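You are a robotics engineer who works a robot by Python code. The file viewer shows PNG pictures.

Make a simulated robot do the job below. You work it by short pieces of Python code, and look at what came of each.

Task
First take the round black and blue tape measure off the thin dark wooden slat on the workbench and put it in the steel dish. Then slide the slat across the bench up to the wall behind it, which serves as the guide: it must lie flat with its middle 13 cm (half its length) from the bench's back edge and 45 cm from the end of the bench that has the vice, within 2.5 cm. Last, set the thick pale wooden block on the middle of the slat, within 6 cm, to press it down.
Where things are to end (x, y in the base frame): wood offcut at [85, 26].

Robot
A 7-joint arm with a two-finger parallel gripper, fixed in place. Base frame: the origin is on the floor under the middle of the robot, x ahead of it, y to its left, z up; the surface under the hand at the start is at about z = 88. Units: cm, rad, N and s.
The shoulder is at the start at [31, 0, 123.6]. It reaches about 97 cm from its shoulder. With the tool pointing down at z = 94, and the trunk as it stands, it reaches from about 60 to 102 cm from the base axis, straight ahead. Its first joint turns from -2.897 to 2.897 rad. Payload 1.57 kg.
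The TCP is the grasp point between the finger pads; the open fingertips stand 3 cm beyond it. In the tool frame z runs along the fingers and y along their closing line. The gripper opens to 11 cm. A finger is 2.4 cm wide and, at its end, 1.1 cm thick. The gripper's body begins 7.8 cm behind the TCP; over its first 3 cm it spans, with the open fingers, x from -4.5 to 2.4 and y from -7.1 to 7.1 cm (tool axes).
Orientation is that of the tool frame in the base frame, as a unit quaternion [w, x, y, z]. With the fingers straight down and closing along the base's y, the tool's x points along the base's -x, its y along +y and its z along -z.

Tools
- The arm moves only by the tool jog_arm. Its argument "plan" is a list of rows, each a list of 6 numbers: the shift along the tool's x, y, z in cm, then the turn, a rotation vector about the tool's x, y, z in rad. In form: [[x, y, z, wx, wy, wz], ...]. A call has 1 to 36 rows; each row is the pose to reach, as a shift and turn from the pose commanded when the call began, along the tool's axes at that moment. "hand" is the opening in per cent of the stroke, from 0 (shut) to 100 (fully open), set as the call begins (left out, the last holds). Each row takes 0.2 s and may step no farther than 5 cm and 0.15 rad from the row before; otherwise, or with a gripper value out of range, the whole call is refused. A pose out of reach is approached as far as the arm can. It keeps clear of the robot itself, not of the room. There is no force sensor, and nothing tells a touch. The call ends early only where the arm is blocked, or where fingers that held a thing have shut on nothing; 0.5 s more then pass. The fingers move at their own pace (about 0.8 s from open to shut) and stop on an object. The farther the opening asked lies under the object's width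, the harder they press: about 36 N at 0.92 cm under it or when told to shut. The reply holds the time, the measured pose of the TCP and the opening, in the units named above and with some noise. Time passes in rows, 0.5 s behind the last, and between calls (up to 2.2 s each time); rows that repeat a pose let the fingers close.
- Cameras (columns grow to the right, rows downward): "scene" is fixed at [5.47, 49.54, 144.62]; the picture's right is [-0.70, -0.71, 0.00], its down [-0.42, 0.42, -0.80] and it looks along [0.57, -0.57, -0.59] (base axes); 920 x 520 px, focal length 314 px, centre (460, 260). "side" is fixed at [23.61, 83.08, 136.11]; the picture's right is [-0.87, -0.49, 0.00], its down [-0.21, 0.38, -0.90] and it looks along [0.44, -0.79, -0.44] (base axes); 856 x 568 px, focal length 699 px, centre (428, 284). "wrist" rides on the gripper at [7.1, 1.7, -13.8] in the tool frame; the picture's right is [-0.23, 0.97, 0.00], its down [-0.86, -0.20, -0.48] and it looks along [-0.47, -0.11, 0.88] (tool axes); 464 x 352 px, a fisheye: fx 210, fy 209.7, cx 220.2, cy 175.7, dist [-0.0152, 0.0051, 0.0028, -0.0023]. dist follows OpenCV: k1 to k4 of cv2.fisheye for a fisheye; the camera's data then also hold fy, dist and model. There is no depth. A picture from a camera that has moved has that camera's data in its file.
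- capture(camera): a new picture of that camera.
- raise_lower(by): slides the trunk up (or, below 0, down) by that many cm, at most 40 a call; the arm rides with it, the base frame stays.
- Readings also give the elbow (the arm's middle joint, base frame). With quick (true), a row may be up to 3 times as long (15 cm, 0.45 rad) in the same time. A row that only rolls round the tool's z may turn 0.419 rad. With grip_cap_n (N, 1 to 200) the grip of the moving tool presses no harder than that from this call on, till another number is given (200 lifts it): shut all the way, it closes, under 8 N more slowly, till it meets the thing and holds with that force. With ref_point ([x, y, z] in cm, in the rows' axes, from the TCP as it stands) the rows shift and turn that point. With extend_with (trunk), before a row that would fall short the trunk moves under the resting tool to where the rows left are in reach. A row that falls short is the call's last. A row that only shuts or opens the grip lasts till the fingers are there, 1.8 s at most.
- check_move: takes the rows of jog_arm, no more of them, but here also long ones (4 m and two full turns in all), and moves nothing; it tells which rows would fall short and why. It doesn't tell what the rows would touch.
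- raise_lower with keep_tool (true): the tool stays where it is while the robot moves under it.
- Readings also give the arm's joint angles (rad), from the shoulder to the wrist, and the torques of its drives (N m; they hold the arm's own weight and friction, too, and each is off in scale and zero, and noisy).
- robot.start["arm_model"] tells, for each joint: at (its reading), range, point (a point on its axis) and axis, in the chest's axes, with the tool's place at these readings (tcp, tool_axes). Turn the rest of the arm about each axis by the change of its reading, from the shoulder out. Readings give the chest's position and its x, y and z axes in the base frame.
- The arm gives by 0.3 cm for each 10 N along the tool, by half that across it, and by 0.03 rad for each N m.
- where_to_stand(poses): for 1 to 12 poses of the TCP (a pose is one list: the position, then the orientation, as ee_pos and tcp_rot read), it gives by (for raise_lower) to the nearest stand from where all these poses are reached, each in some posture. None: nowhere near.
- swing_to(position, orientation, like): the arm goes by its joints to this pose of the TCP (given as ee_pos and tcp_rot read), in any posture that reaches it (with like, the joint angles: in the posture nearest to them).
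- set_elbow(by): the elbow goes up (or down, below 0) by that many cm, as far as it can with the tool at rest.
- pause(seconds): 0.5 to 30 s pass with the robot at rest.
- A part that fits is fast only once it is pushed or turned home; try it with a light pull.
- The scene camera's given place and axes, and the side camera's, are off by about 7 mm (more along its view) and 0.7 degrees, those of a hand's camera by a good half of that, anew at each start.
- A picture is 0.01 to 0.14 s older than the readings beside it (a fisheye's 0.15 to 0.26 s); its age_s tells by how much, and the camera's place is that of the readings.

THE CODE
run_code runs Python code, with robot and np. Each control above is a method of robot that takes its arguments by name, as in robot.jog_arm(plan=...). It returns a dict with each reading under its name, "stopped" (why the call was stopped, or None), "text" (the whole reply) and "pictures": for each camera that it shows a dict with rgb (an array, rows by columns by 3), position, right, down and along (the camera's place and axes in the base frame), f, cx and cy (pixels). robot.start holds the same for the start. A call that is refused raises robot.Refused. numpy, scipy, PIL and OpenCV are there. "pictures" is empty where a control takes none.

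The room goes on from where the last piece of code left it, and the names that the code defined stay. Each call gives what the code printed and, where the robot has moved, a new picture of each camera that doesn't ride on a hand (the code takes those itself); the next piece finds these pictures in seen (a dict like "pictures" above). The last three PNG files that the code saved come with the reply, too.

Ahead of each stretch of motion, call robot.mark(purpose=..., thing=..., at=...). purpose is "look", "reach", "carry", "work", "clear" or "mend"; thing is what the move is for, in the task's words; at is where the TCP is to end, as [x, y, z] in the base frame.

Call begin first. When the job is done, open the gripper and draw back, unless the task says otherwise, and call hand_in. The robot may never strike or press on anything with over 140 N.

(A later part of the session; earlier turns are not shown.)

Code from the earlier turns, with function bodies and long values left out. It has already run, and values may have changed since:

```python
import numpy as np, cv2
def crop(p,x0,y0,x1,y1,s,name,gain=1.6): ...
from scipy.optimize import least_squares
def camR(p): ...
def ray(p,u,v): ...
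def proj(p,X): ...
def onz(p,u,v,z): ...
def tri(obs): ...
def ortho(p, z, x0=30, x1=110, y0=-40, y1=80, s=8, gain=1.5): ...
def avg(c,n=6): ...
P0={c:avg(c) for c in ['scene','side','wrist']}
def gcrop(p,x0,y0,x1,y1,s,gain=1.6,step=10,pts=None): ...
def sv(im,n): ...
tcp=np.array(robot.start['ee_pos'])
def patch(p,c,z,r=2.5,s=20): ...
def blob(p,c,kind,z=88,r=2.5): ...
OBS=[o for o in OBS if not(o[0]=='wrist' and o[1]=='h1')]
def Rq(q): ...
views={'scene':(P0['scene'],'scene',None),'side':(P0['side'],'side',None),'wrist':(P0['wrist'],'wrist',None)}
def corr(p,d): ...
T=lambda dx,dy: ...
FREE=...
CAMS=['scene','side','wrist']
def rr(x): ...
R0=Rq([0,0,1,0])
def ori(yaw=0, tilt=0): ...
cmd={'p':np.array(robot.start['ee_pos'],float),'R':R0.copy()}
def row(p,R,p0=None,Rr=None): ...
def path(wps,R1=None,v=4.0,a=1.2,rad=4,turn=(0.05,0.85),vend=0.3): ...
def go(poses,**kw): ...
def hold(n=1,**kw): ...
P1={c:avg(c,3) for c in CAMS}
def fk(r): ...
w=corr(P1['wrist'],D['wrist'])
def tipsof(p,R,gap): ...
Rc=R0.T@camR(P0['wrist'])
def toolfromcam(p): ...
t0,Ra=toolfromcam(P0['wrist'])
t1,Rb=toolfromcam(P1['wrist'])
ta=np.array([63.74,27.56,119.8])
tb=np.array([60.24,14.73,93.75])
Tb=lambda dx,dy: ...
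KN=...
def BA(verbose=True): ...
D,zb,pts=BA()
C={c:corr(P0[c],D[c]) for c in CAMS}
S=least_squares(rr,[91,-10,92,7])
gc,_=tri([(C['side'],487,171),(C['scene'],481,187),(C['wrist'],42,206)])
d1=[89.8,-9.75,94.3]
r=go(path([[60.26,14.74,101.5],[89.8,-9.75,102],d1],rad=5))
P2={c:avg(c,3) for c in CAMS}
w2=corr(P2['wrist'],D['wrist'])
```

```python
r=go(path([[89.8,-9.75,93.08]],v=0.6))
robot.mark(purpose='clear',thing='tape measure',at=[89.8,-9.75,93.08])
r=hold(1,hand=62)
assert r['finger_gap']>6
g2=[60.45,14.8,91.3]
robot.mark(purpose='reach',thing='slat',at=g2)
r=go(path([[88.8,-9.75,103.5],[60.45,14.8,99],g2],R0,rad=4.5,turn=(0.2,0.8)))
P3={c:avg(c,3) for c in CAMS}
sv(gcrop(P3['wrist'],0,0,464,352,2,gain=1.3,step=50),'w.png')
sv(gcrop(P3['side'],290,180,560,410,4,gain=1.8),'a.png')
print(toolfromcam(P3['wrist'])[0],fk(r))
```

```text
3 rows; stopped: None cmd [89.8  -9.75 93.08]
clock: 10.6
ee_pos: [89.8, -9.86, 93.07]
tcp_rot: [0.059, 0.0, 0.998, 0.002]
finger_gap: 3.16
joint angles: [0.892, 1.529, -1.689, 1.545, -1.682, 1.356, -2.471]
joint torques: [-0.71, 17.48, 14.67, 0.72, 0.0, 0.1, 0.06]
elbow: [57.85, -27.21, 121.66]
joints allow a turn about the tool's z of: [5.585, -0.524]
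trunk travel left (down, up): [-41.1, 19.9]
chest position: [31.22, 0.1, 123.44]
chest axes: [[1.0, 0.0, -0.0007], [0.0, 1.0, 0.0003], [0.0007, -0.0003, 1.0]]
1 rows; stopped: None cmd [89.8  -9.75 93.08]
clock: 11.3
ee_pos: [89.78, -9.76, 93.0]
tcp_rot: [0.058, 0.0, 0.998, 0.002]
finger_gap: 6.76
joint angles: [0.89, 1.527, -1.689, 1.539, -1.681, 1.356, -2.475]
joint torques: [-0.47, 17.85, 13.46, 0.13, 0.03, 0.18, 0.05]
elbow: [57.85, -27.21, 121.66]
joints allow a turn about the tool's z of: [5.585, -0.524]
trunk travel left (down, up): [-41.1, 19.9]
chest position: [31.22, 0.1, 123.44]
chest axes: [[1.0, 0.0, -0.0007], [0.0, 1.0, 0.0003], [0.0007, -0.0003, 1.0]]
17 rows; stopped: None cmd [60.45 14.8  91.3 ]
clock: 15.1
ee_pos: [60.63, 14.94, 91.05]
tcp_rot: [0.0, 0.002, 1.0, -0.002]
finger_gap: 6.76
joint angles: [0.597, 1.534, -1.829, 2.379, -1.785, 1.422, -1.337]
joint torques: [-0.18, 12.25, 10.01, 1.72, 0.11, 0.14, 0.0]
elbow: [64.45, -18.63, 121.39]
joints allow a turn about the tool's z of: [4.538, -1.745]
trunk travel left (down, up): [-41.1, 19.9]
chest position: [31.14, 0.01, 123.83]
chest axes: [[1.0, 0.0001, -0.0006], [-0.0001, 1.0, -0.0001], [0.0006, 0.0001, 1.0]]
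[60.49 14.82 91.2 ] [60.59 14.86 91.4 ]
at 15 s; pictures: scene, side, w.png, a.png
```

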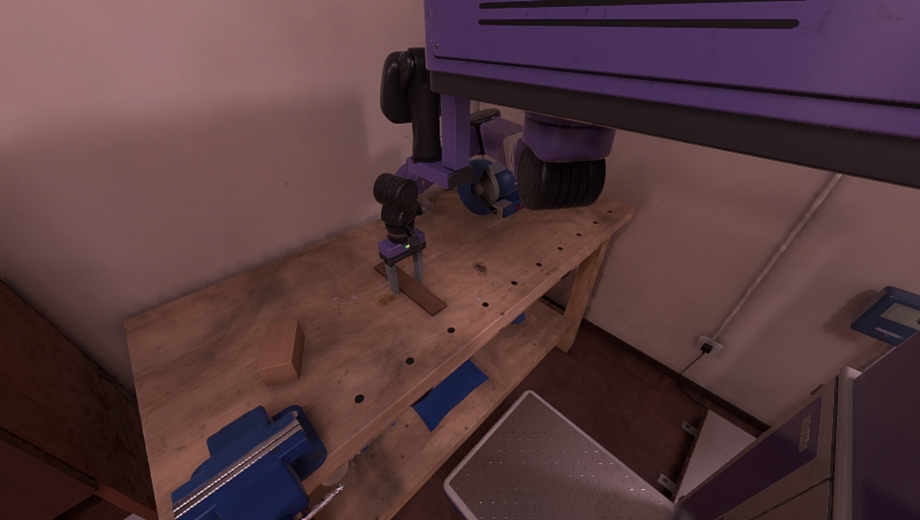

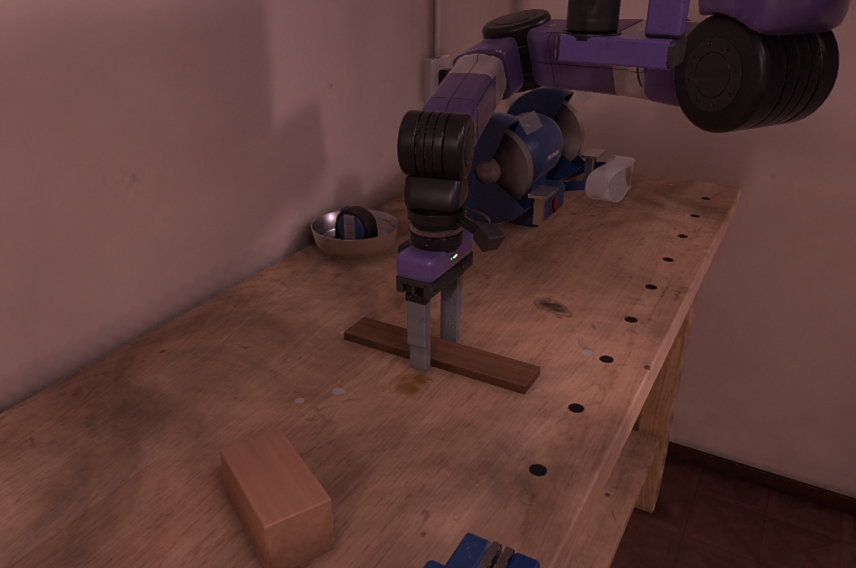

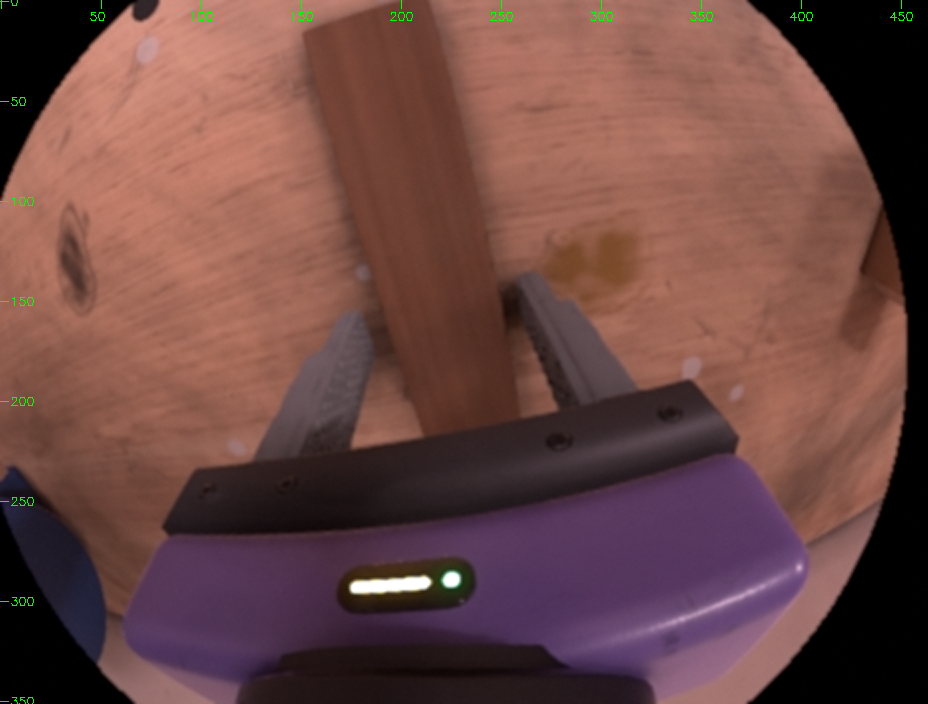

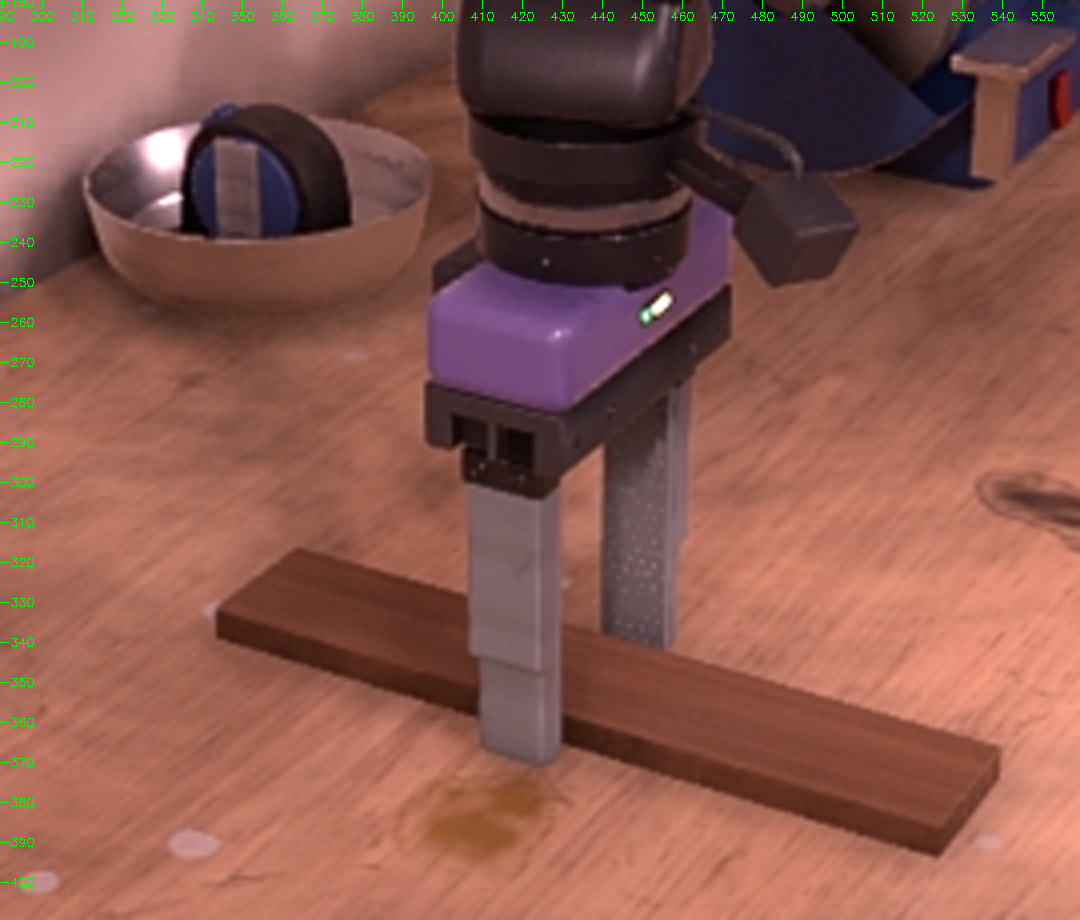

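```python
views['w2']=(P2['wrist'],'wrist',None); views['w3']=(P3['wrist'],'wrist',None)
w3=corr(P3['wrist'],D['wrist'])
for k in ['s1','s2','s3']:
    q,uv,a=blob(w3,pts[k],'w',zb,1.6); print(k,q,pts[k],a); OBS.append(('w3',k,uv))
for v,p in (('w2',w2),('side',C['side']),('scene',C['scene'])):
    q,uv,a=blob(p,(81.5,-4),'w',zb,1.6); print('s5',v,q,a); OBS.append((v,'s5',uv))
for v,p in (('w3',w3),('w1',w),('wrist',C['wrist']),('scene',C['scene'])):
    q,uv,a=blob(p,(66.5,0.4),'w',zb,1.0); print('s6',v,q,a)
D,zb,pts=BA(); C={c:corr(P0[c],D[c]) for c in CAMS}
def enh(p,x0,y0,x1,y1,s):
    g=p['rgb'].mean(2).astype(np.float32); h=cv2.GaussianBlur(g,(0,0),0.8)/cv2.GaussianBlur(g,(0,0),8)
    q=dict(p); q['rgb']=np.repeat(np.clip(128+(h-1)*1200,0,255)[...,None],3,2); return gcrop(q,x0,y0,x1,y1,s,gain=1,step=20)
sv(enh(P3['side'],0,0,440,420,2),'a.png'); sv(enh(P3['scene'],100,80,400,340,3),'b.png')
print(tri([(C['side'],133.5,178),(C['scene'],286,184)]))
```

```text
s1 [69.09 30.81 88.01] [69.68 31.23 88.01] 24.08582
s2 [66.33 27.14 88.01] [66.88 27.47 88.01] 27.654701
s3 [43.97  4.94 88.01] [43.88  4.59 88.01] 23.903992
s5 w2 [81.33 -4.02 88.01] 19.830406
s5 side [81.56 -3.86 88.01] 14.320232
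s5 scene [81.61 -3.83 88.01] 8.2697525
s6 w3 [65.9   0.86 88.01] 23.364916
s6 w1 [66.45  0.86 88.01] 17.32491
s6 wrist [66.34  0.34 88.01] 12.231186
s6 scene [66.38  0.57 88.01] 10.075165
rms 0.5486710344783223 zb 87.96752770395089 +- 0.08594672735169852
scene [-0.17 -0.1  -0.54] [-0.58  0.24 -0.34]
side [-0.02 -0.08  0.79] [-0.17  0.04 -0.04]
wrist [-0.12  0.12 -0.13] [ 0.26 -0.07  0.34]
wrist [ 0.04 -0.04 -0.  ] [0.06 0.09 0.05]
w1 [-0.09 -0.15  0.14] [ 0.07 -0.17  0.  ]
w2 [0.04 0.04 0.02] [-0.03  0.02  0.02]
w3 [-0.01  0.19 -0.24] [-0.05  0.02 -0.01]
h1 [41.18 28.91 87.97]
h2 [41.15 16.94 87.97]
h3 [41.14  4.94 87.97]
h4 [41.14 -7.04 87.97]
h5 [ 41.14 -18.97  87.97]
h6 [ 41.1  -30.89  87.97]
s1 [69.68 31.22 87.97]
s2 [66.86 27.47 87.97]
s3 [43.77  4.63 87.97]
s4 [73.01 -3.39 87.97]
s5 [81.44 -3.9  87.97]
bA [65.48 47.28 93.99]
bB [63.01 41.94 93.77]
bC [53.02 47.23 93.66]
bD [55.72 52.45 93.8 ]
(array([ 98.19,  26.04, 108.88]), [0.03, 0.03])
at 15 s; pictures: a.png, b.png
```

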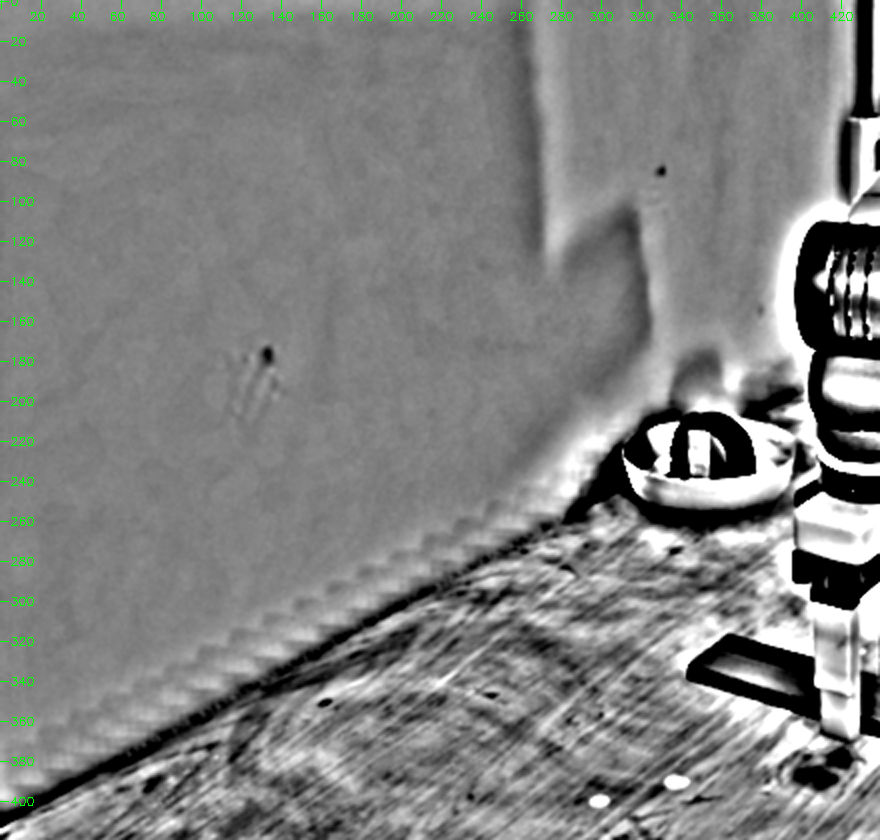

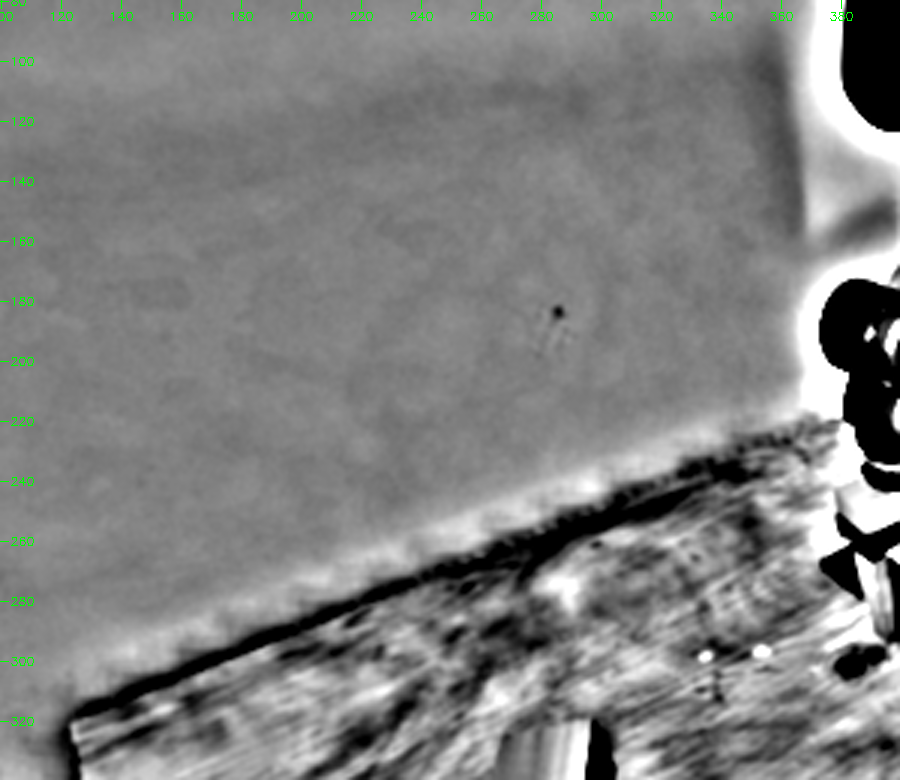

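```python
def dark(p,u,v,rr_=4):
    g=p['rgb'].mean(2).astype(np.float32); h=cv2.GaussianBlur(g,(0,0),8)-cv2.GaussianBlur(g,(0,0),0.8)
    a=h[v-rr_:v+rr_+1,u-rr_:u+rr_+1]; a=np.clip(a-0.4*a.max(),0,None); yy,xx=np.mgrid[v-rr_:v+rr_+1,u-rr_:u+rr_+1]
    return (a*xx).sum()/a.sum(),(a*yy).sum()/a.sum()
print('wall',tri([(C['side'],*dark(P3['side'],133,177)),(C['scene'],*dark(P3['scene'],286,184))]))
print('bench mark',tri([(C['side'],*dark(P3['side'],162,351)),(C['scene'],*dark(P3['scene'],298,261,2))]))
tp=tipsof([60.5,14.83,91.3],R0,6.76)
sv(gcrop(P3['side'],390,320,480,390,10,gain=1.8,pts=proj(C['side'],tp)),'a.png')
sv(gcrop(P3['scene'],375,255,440,305,12,gain=1.8,pts=proj(C['scene'],tp)),'b.png')
a=ortho(C['scene'],zb,90,102,15,75,16,2); b=ortho(C['side'],zb,90,102,15,75,16,2)
sv(np.vstack([a,b]),'c.png')
```

```text
wall (array([ 98.1 ,  26.11, 109.04]), [0.01, 0.01])
bench mark (array([91.91, 31.48, 88.12]), [0.01, 0.01])
at 15 s; pictures: a.png, b.png, c.png
```

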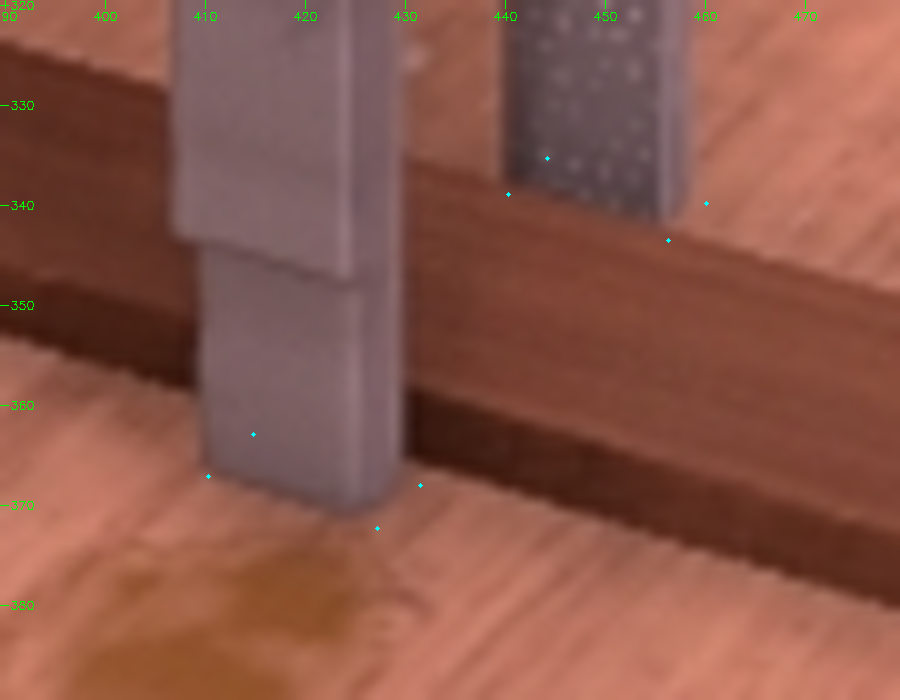

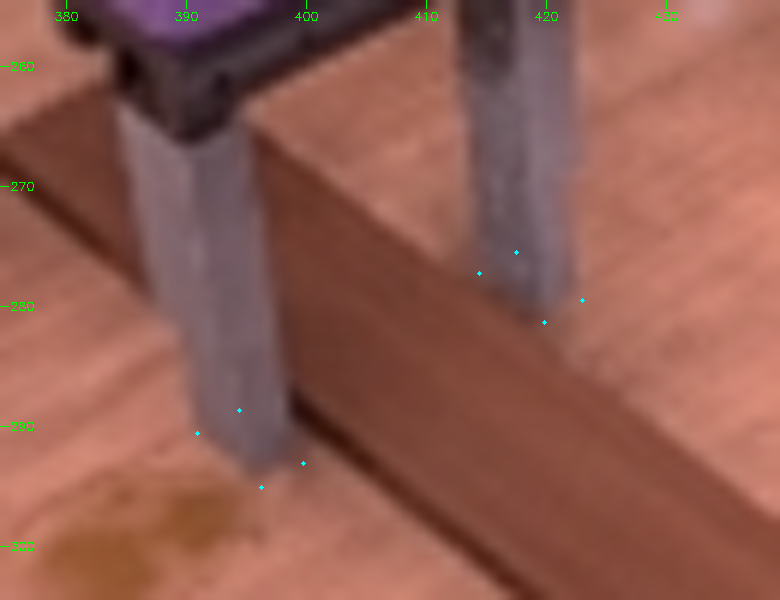

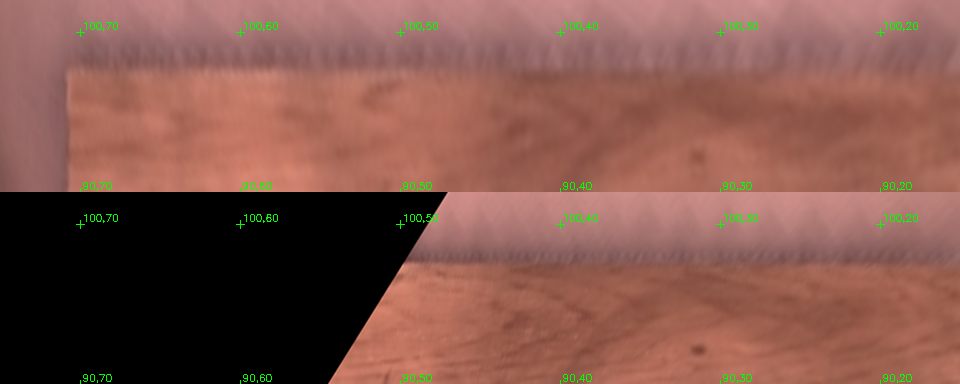

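```python
r=hold(1,hand=0,grip_cap_n=15)
assert 4.4<r['finger_gap']<5.3
e2=[85.05,25.9,91.1]
robot.mark(purpose='work',thing='slat',at=e2)
ps=path([[80,25.9,91.3],[85.05,25.9,91.3]],v=2.2,a=0.5,rad=6,vend=0.15)
ps=[(np.array([p[0],p[1],91.1]),R) for p,R in ps]
r=go(ps)
P4={c:avg(c,3) for c in CAMS}
sv(gcrop(P4['wrist'],0,0,464,352,2,gain=1.3,step=50),'w.png')
sv(gcrop(P4['side'],110,260,350,400,5,gain=2),'a.png')
sv(gcrop(P4['scene'],275,225,375,310,9,gain=2),'b.png')
print(toolfromcam(P4['wrist'])[0],fk(r))
```

```text
1 rows; stopped: None cmd [60.45 14.8  91.3 ]
clock: 16.7
ee_pos: [60.61, 14.9, 91.08]
tcp_rot: [-0.001, 0.002, 1.0, -0.002]
finger_gap: 4.95
joint angles: [0.597, 1.536, -1.829, 2.377, -1.782, 1.422, -1.339]
joint torques: [0.46, 12.82, 10.02, 2.32, 0.22, 0.28, -0.05]
elbow: [64.45, -18.63, 121.39]
joints allow a turn about the tool's z of: [4.538, -1.745]
trunk travel left (down, up): [-41.1, 19.9]
chest position: [31.14, 0.01, 123.83]
chest axes: [[1.0, 0.0, -0.0006], [0.0, 1.0, -0.0001], [0.0006, 0.0001, 1.0]]
17 rows; stopped: None cmd [85.05 25.9  91.1 ]
clock: 20.5
ee_pos: [85.13, 26.04, 91.31]
tcp_rot: [-0.003, 0.0, 1.0, -0.001]
finger_gap: 4.95
joint angles: [0.19, 1.515, -1.717, 1.37, -1.592, 1.419, -1.955]
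joint torques: [0.13, 17.29, 11.56, 0.63, -0.23, -0.33, 0.03]
elbow: [69.01, -3.48, 121.03]
joints allow a turn about the tool's z of: [4.887, -1.047]
trunk travel left (down, up): [-41.1, 19.9]
chest position: [31.0, 0.04, 123.73]
chest axes: [[1.0, 0.0, -0.0007], [0.0, 1.0, -0.0003], [0.0007, 0.0003, 1.0]]
[85.09 26.01 91.33] [84.95 26.04 91.55]
at 20 s; pictures: scene, side, w.png, a.png, b.png
```

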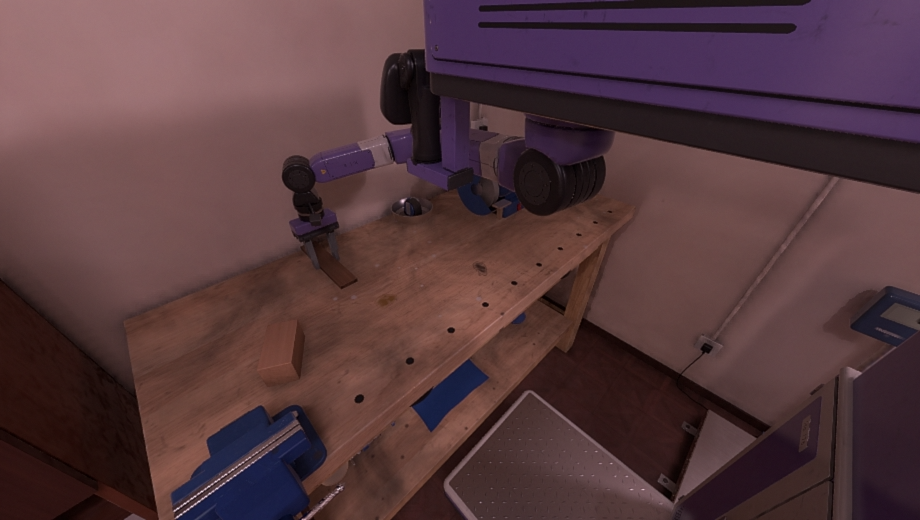

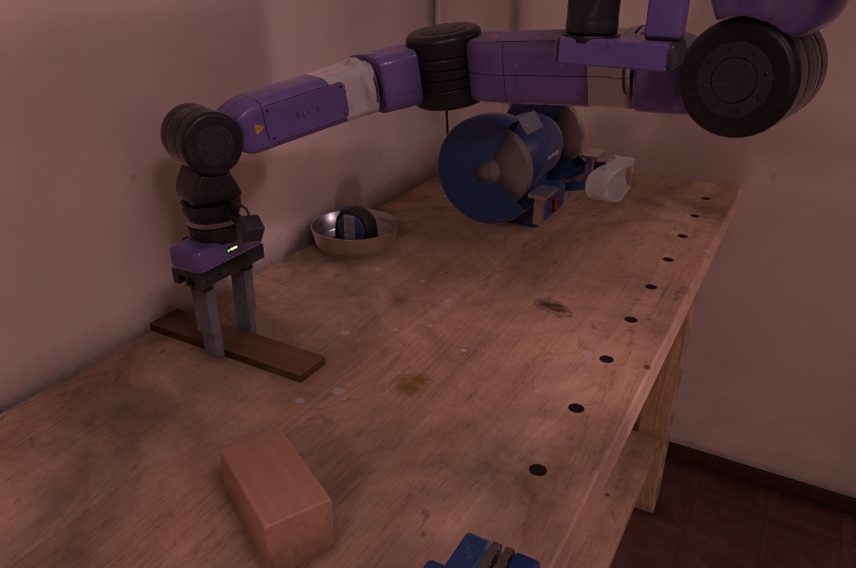

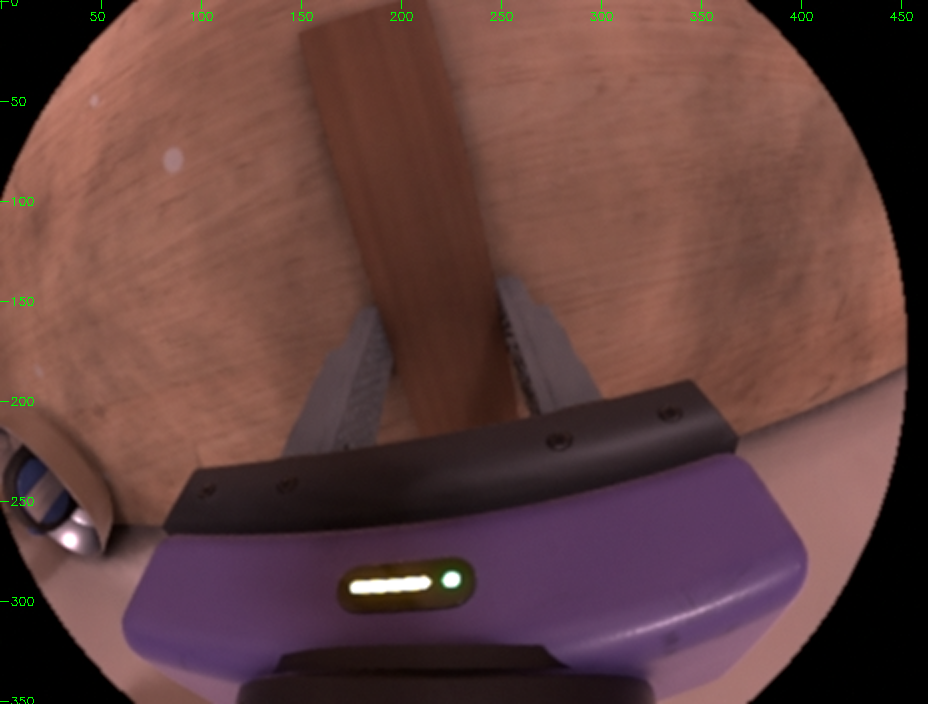

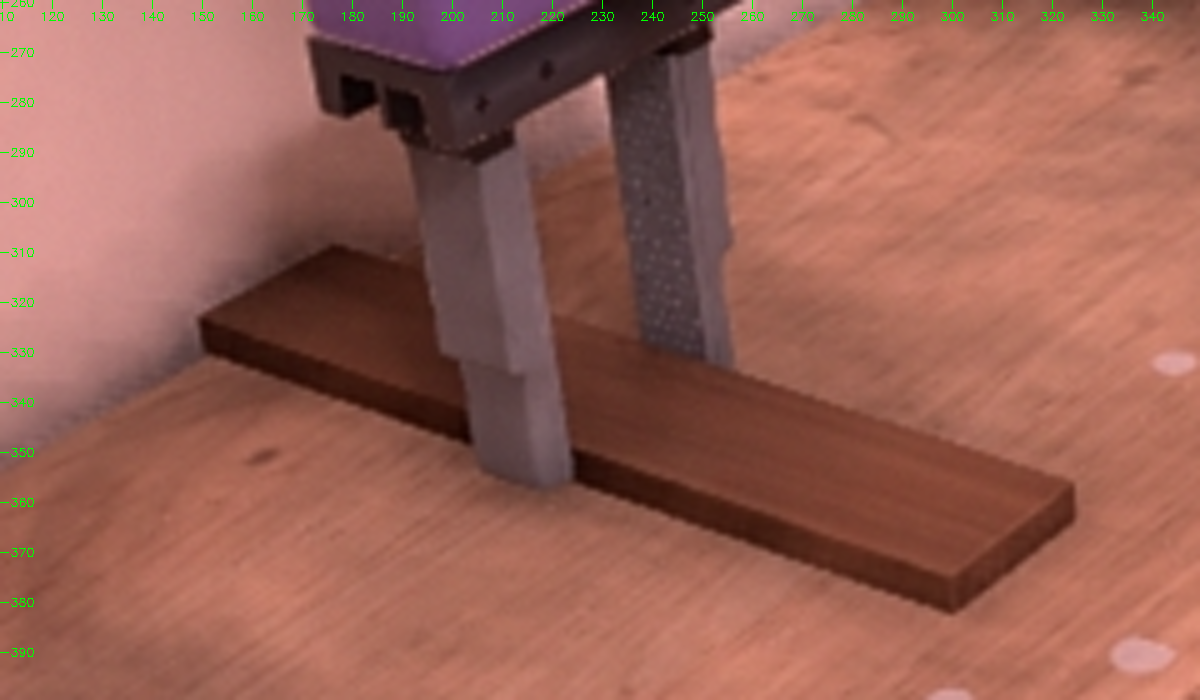

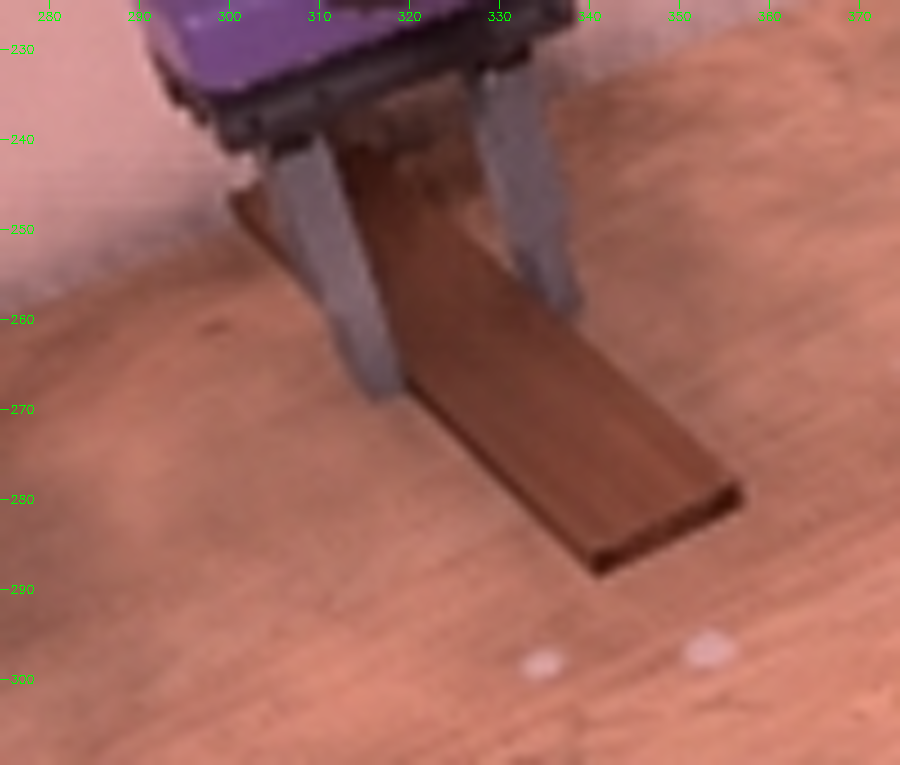

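```python
sc=np.array([onz(C['side'],*uv,zb+1) for uv in[(149.3,323),(176.5,308.3),(324.6,356.3),(299.8,375)]]); print(sc,sc.mean(0))
assert np.linalg.norm(sc.mean(0)[:2]-[85,26])<0.8
byaw=np.arctan2(*( (pts['bA']+pts['bB']-pts['bC']-pts['bD'])[[1,0]])); bc=np.mean([pts[k] for k in('bA','bB','bC','bD')],0); print(bc,np.degrees(byaw))
byaw=np.radians(-27.0)
robot.mark(purpose='clear',thing='slat',at=e2)
r=hold(1,hand=62)
assert r['finger_gap']>6
g3=[float(bc[0]),float(bc[1])-0.05,92.8]
robot.mark(purpose='reach',thing='wooden block',at=g3)
r=go(path([[84.5,25.9,98.5],[g3[0],g3[1],102.5],g3],ori(byaw),rad=4.5,turn=(0.12,0.75)),hand=88)
P5={c:avg(c,3) for c in CAMS}
sv(gcrop(P5['wrist'],0,0,464,352,2,gain=1.3,step=50),'w.png')
sv(ortho(corr(P5['wrist'],D['wrist']),93.8,48,72,35,60,30,1.6),'a.png')
print(toolfromcam(P5['wrist'])[0],fk(r))
```

```text
[[97.93 28.13 88.97]
 [97.97 23.26 88.97]
 [71.86 23.32 88.97]
 [71.92 28.19 88.97]] [84.92 25.72 88.97]
[59.3  47.22 93.81] -27.91925086485066
1 rows; stopped: None cmd [85.05 25.9  91.1 ]
clock: 21.1
ee_pos: [85.03, 26.04, 91.09]
tcp_rot: [-0.001, 0.001, 1.0, 0.003]
finger_gap: 6.86
joint angles: [0.197, 1.511, -1.719, 1.379, -1.597, 1.41, -1.951]
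joint torques: [0.94, 17.79, 12.14, 0.62, 0.0, 0.13, 0.06]
elbow: [69.11, -3.72, 120.79]
joints allow a turn about the tool's z of: [4.887, -1.047]
trunk travel left (down, up): [-41.1, 19.9]
chest position: [31.02, 0.05, 123.72]
chest axes: [[1.0, 0.0, -0.0008], [0.0, 1.0, -0.0004], [0.0008, 0.0004, 1.0]]
16 rows; stopped: None cmd [59.3  47.17 92.8 ]
clock: 25.1
ee_pos: [59.3, 47.01, 92.61]
tcp_rot: [-0.003, 0.233, 0.972, 0.0]
finger_gap: 9.65
joint angles: [-0.278, 1.552, -1.728, 1.621, -1.593, 1.414, -0.768]
joint torques: [-0.21, 17.14, 12.91, 1.08, -0.02, 0.14, 0.0]
elbow: [66.8, 13.92, 122.54]
joints allow a turn about the tool's z of: [3.84, -2.094]
trunk travel left (down, up): [-41.1, 19.9]
chest position: [30.95, 0.01, 123.62]
chest axes: [[1.0, 0.0, -0.0006], [0.0, 1.0, -0.0009], [0.0006, 0.0009, 1.0]]
[59.34 47.03 92.71] [59.12 46.83 92.73]
at 25 s; pictures: scene, side, w.png, a.png
```

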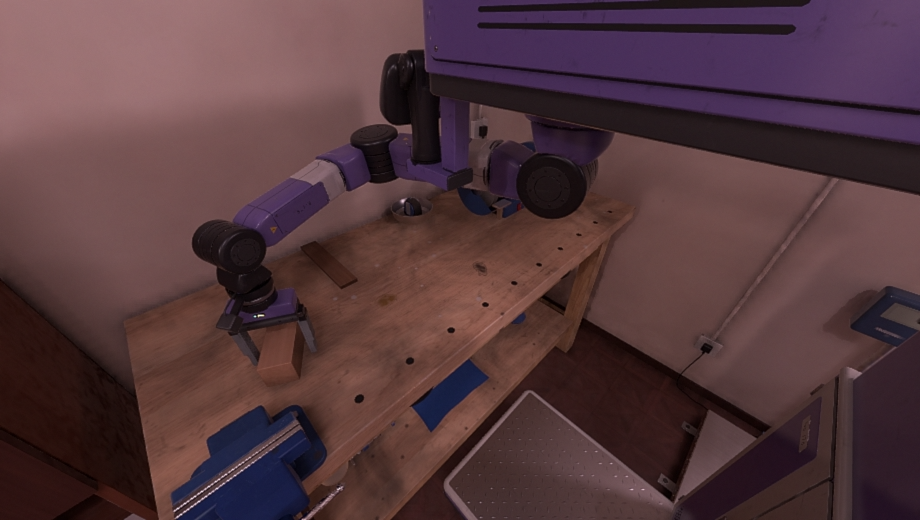

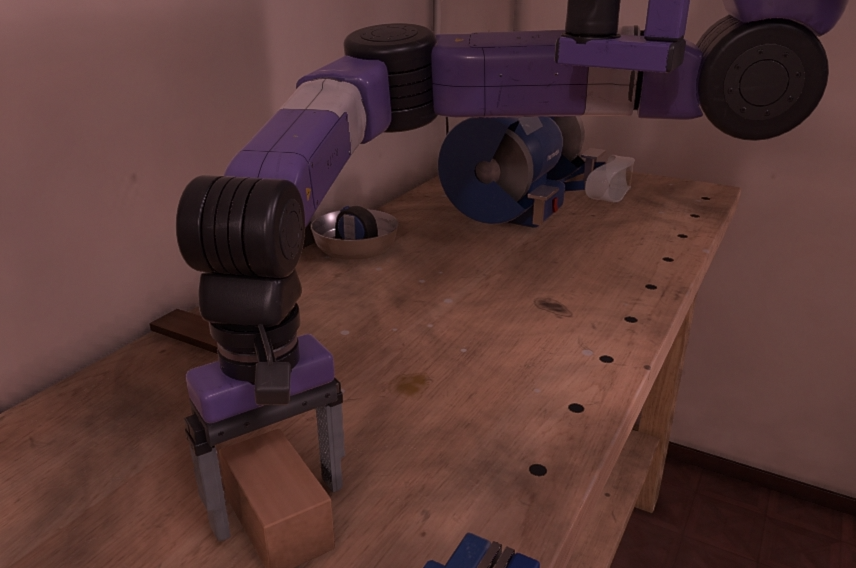

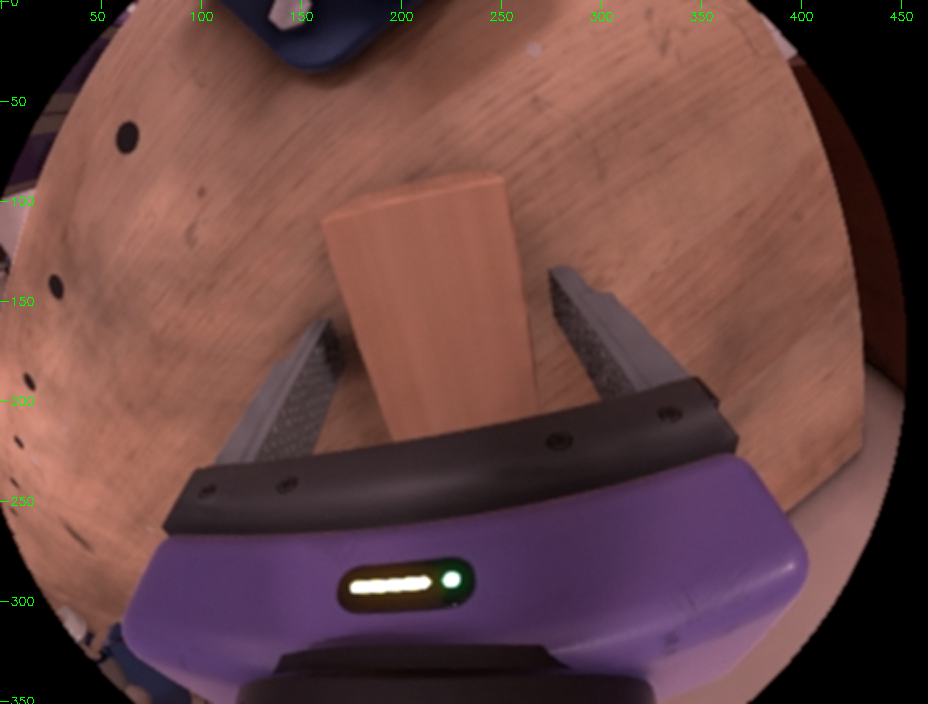

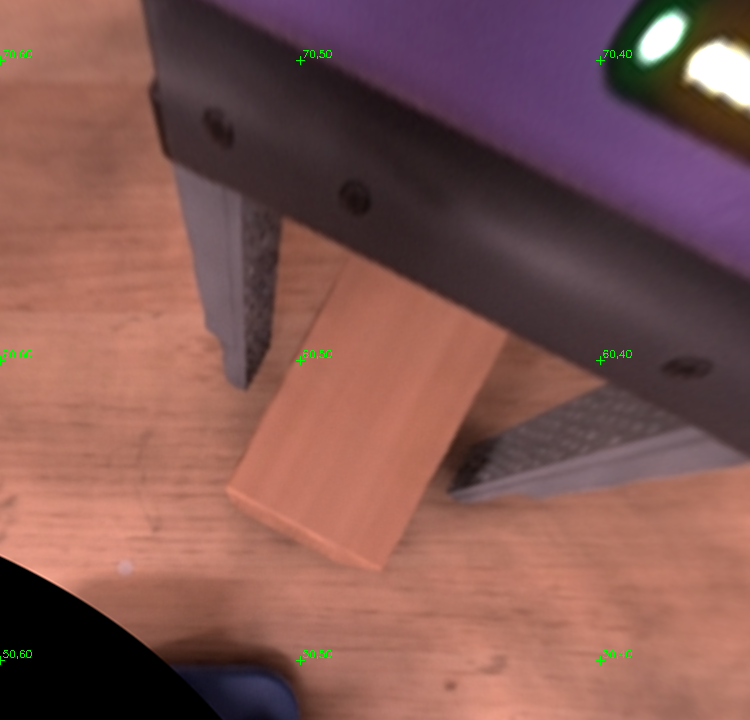

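```python
r=hold(1,hand=0,grip_cap_n=30)
assert 5.2<r['finger_gap']<6.4
e3=[84.95,25.85,93.78]
robot.mark(purpose='carry',thing='wooden block',at=e3)
r=go(path([[g3[0],g3[1],98.5],[e3[0],e3[1],99],e3],R0,rad=4,a=1.0,turn=(0.12,0.8),vend=0.12))
P6={c:avg(c,3) for c in CAMS}
sv(gcrop(P6['wrist'],0,0,464,352,2,gain=1.3,step=50),'w.png')
sv(gcrop(P6['side'],110,240,350,400,5,gain=2),'a.png')
print(toolfromcam(P6['wrist'])[0],fk(r))
```

```text
1 rows; stopped: None cmd [59.3  47.17 92.8 ]
clock: 26.7
ee_pos: [59.29, 46.93, 92.6]
tcp_rot: [-0.002, 0.233, 0.972, 0.001]
finger_gap: 6.0
joint angles: [-0.276, 1.553, -1.728, 1.627, -1.597, 1.414, -0.764]
joint torques: [-0.38, 16.7, 13.6, 0.84, 0.15, 0.05, 0.03]
elbow: [66.75, 13.89, 122.31]
joints allow a turn about the tool's z of: [3.84, -2.094]
trunk travel left (down, up): [-41.1, 19.9]
chest position: [30.95, 0.02, 123.62]
chest axes: [[1.0, 0.0, -0.0007], [0.0, 1.0, -0.0009], [0.0007, 0.0009, 1.0]]
15 rows; stopped: None cmd [84.95 25.85 93.78]
clock: 30.0
ee_pos: [84.93, 25.78, 93.82]
tcp_rot: [-0.003, 0.0, 1.0, 0.0]
finger_gap: 5.99
joint angles: [0.206, 1.564, -1.696, 1.405, -1.555, 1.447, -1.943]
joint torques: [0.37, 18.03, 12.45, 1.36, -0.08, 0.27, 0.01]
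elbow: [69.33, -4.28, 122.57]
joints allow a turn about the tool's z of: [4.887, -1.047]
trunk travel left (down, up): [-41.1, 19.9]
chest position: [31.24, -0.03, 123.09]
chest axes: [[1.0, -0.0001, -0.0008], [0.0001, 1.0, -0.0004], [0.0008, 0.0004, 1.0]]
[84.82 25.71 93.91] [84.99 25.7  94.  ]
at 30 s; pictures: scene, side, w.png, a.png
```

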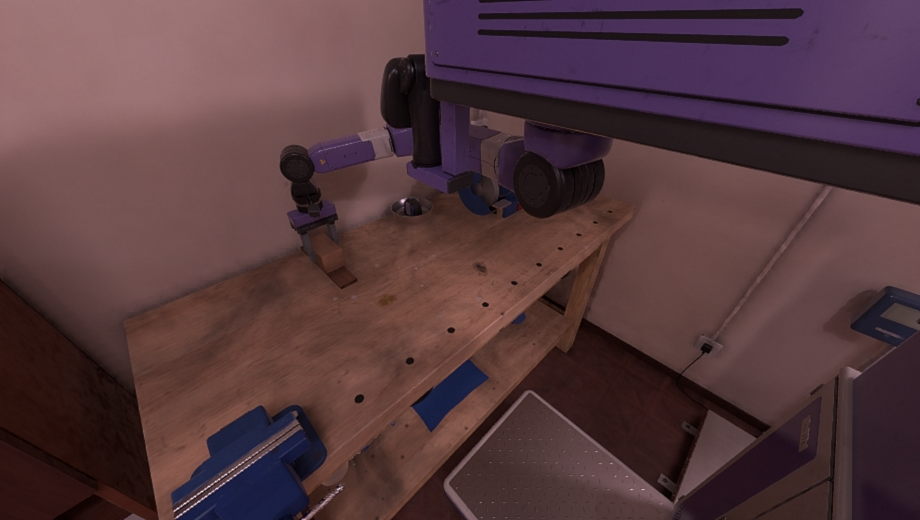

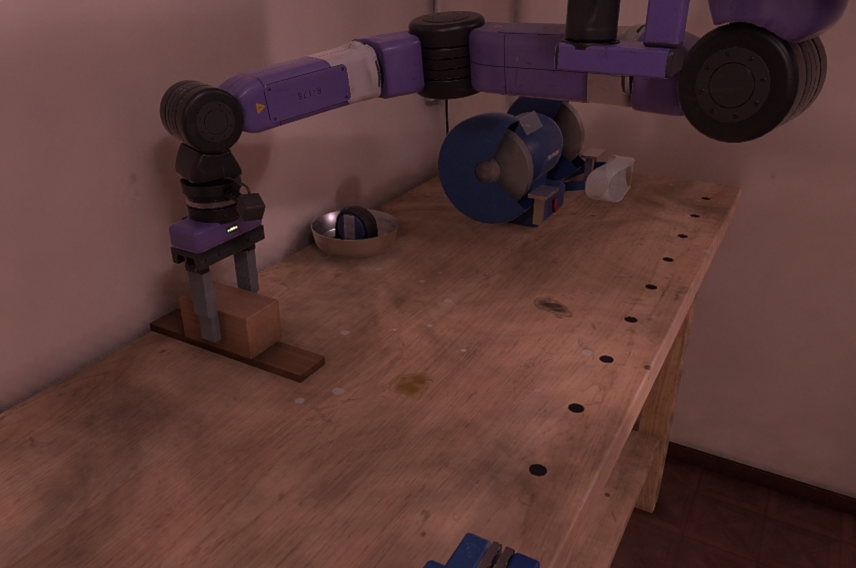

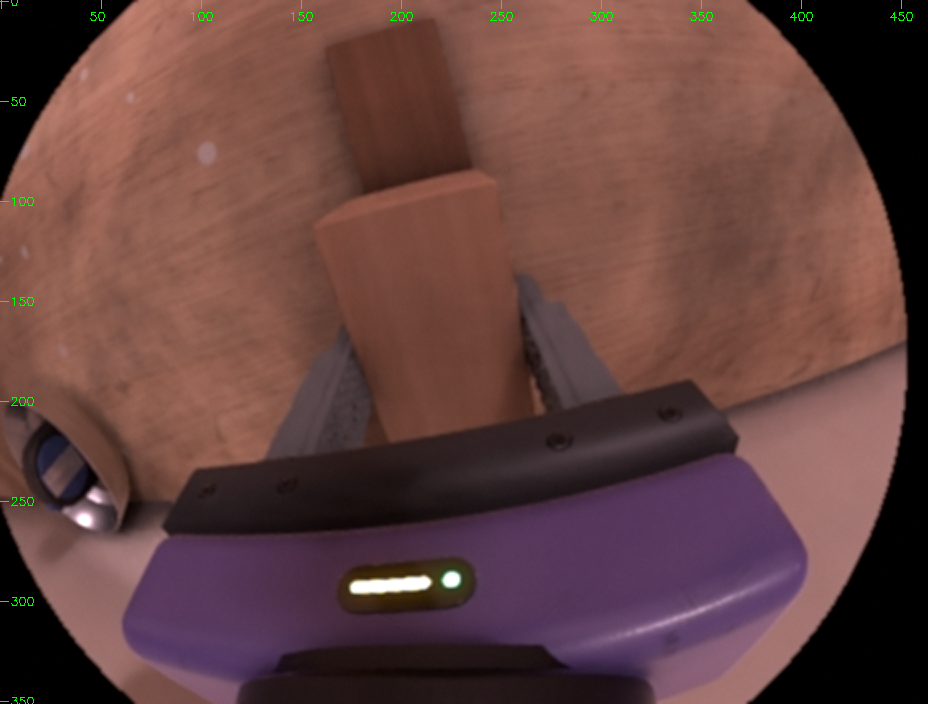

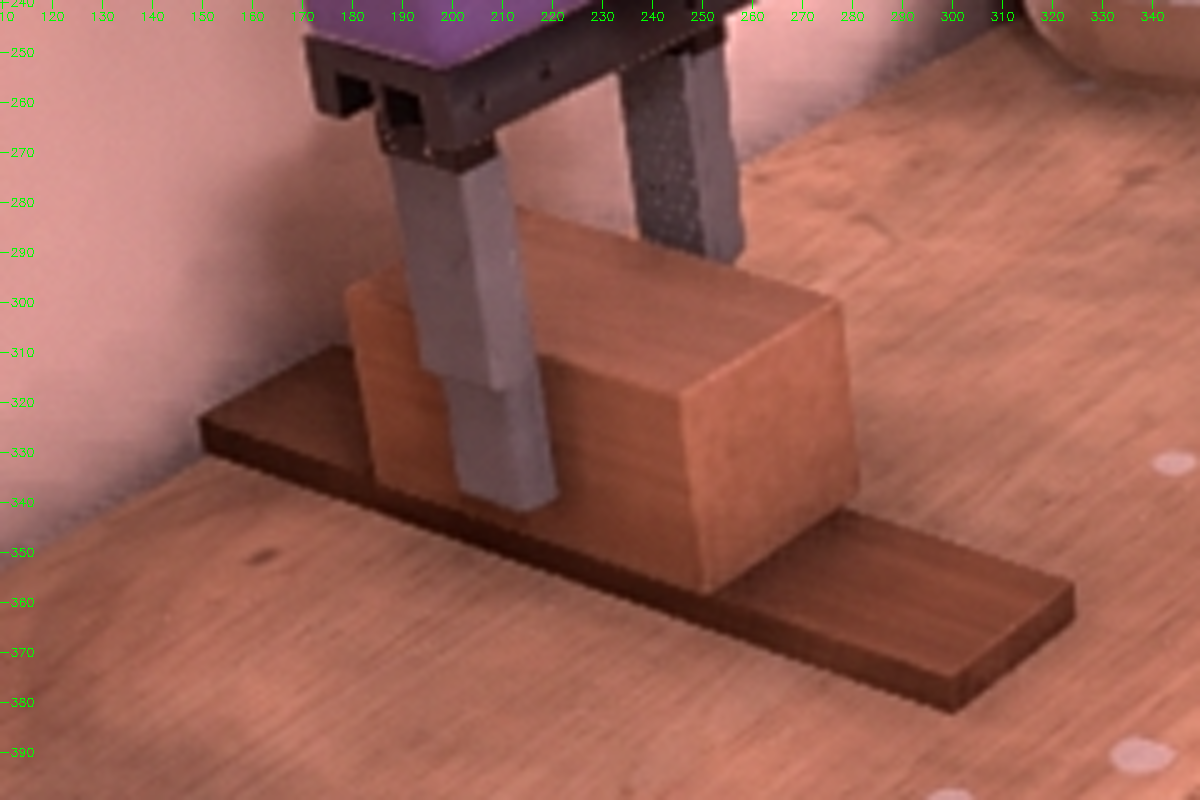

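```python
r=go([(np.array([84.95,25.9,93.58]),R0)])
e4=[77,26,111]
robot.mark(purpose='clear',thing='wooden block',at=e4)
r=hold(1,hand=80)
assert r['finger_gap']>8
r=go(path([[84.95,25.9,102],e4],rad=5),hand=100)
P7={c:avg(c,3) for c in CAMS}
sv(gcrop(P7['side'],110,180,420,400,4,gain=2),'a.png')
sv(ortho(corr(P7['wrist'],D['wrist']),89,60,102,-20,75,10,1.6),'w.png')
df=np.abs(P7['side']['rgb']-P0['side']['rgb']); sv(np.clip(df*5,0,255).astype(np.uint8),'d.png')
```

```text
1 rows; stopped: None cmd [84.95 25.9  93.58]
clock: 30.5
ee_pos: [84.97, 25.94, 93.85]
tcp_rot: [-0.003, 0.0, 1.0, 0.0]
finger_gap: 5.99
joint angles: [0.204, 1.562, -1.696, 1.403, -1.557, 1.447, -1.943]
joint torques: [-1.09, 17.8, 12.16, 0.31, 0.1, 0.05, 0.06]
elbow: [69.23, -3.85, 122.28]
joints allow a turn about the tool's z of: [4.887, -1.047]
trunk travel left (down, up): [-41.1, 19.9]
chest position: [31.23, -0.04, 123.1]
chest axes: [[1.0, 0.0, -0.0007], [0.0, 1.0, -0.0003], [0.0007, 0.0003, 1.0]]
1 rows; stopped: None cmd [84.95 25.9  93.58]
clock: 31.1
ee_pos: [84.85, 25.86, 93.6]
tcp_rot: [-0.003, 0.0, 1.0, 0.0]
finger_gap: 8.77
joint angles: [0.204, 1.56, -1.698, 1.401, -1.557, 1.445, -1.944]
joint torques: [-0.31, 18.62, 12.3, -0.01, 0.06, 0.29, 0.06]
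elbow: [69.26, -3.75, 122.16]
joints allow a turn about the tool's z of: [4.887, -1.047]
trunk travel left (down, up): [-41.1, 19.9]
chest position: [31.24, -0.03, 123.09]
chest axes: [[1.0, 0.0, -0.0008], [0.0, 1.0, -0.0004], [0.0008, 0.0004, 1.0]]
9 rows; stopped: None cmd [ 77.  26. 111.]
clock: 33.8
ee_pos: [77.04, 25.9, 111.12]
tcp_rot: [0.0, 0.0, 1.0, -0.001]
finger_gap: 10.97
joint angles: [0.283, 1.812, -1.487, 1.665, -1.323, 1.63, -1.742]
joint torques: [-0.22, 16.12, 12.51, -0.41, 0.03, 0.17, 0.01]
elbow: [67.51, -6.72, 132.47]
joints allow a turn about the tool's z of: [3.142, -1.222]
trunk travel left (down, up): [-41.1, 19.9]
chest position: [31.23, -0.03, 123.09]
chest axes: [[1.0, 0.0, -0.0007], [0.0, 1.0, -0.0004], [0.0007, 0.0004, 1.0]]
at 34 s; pictures: scene, side, a.png, w.png, d.png
```

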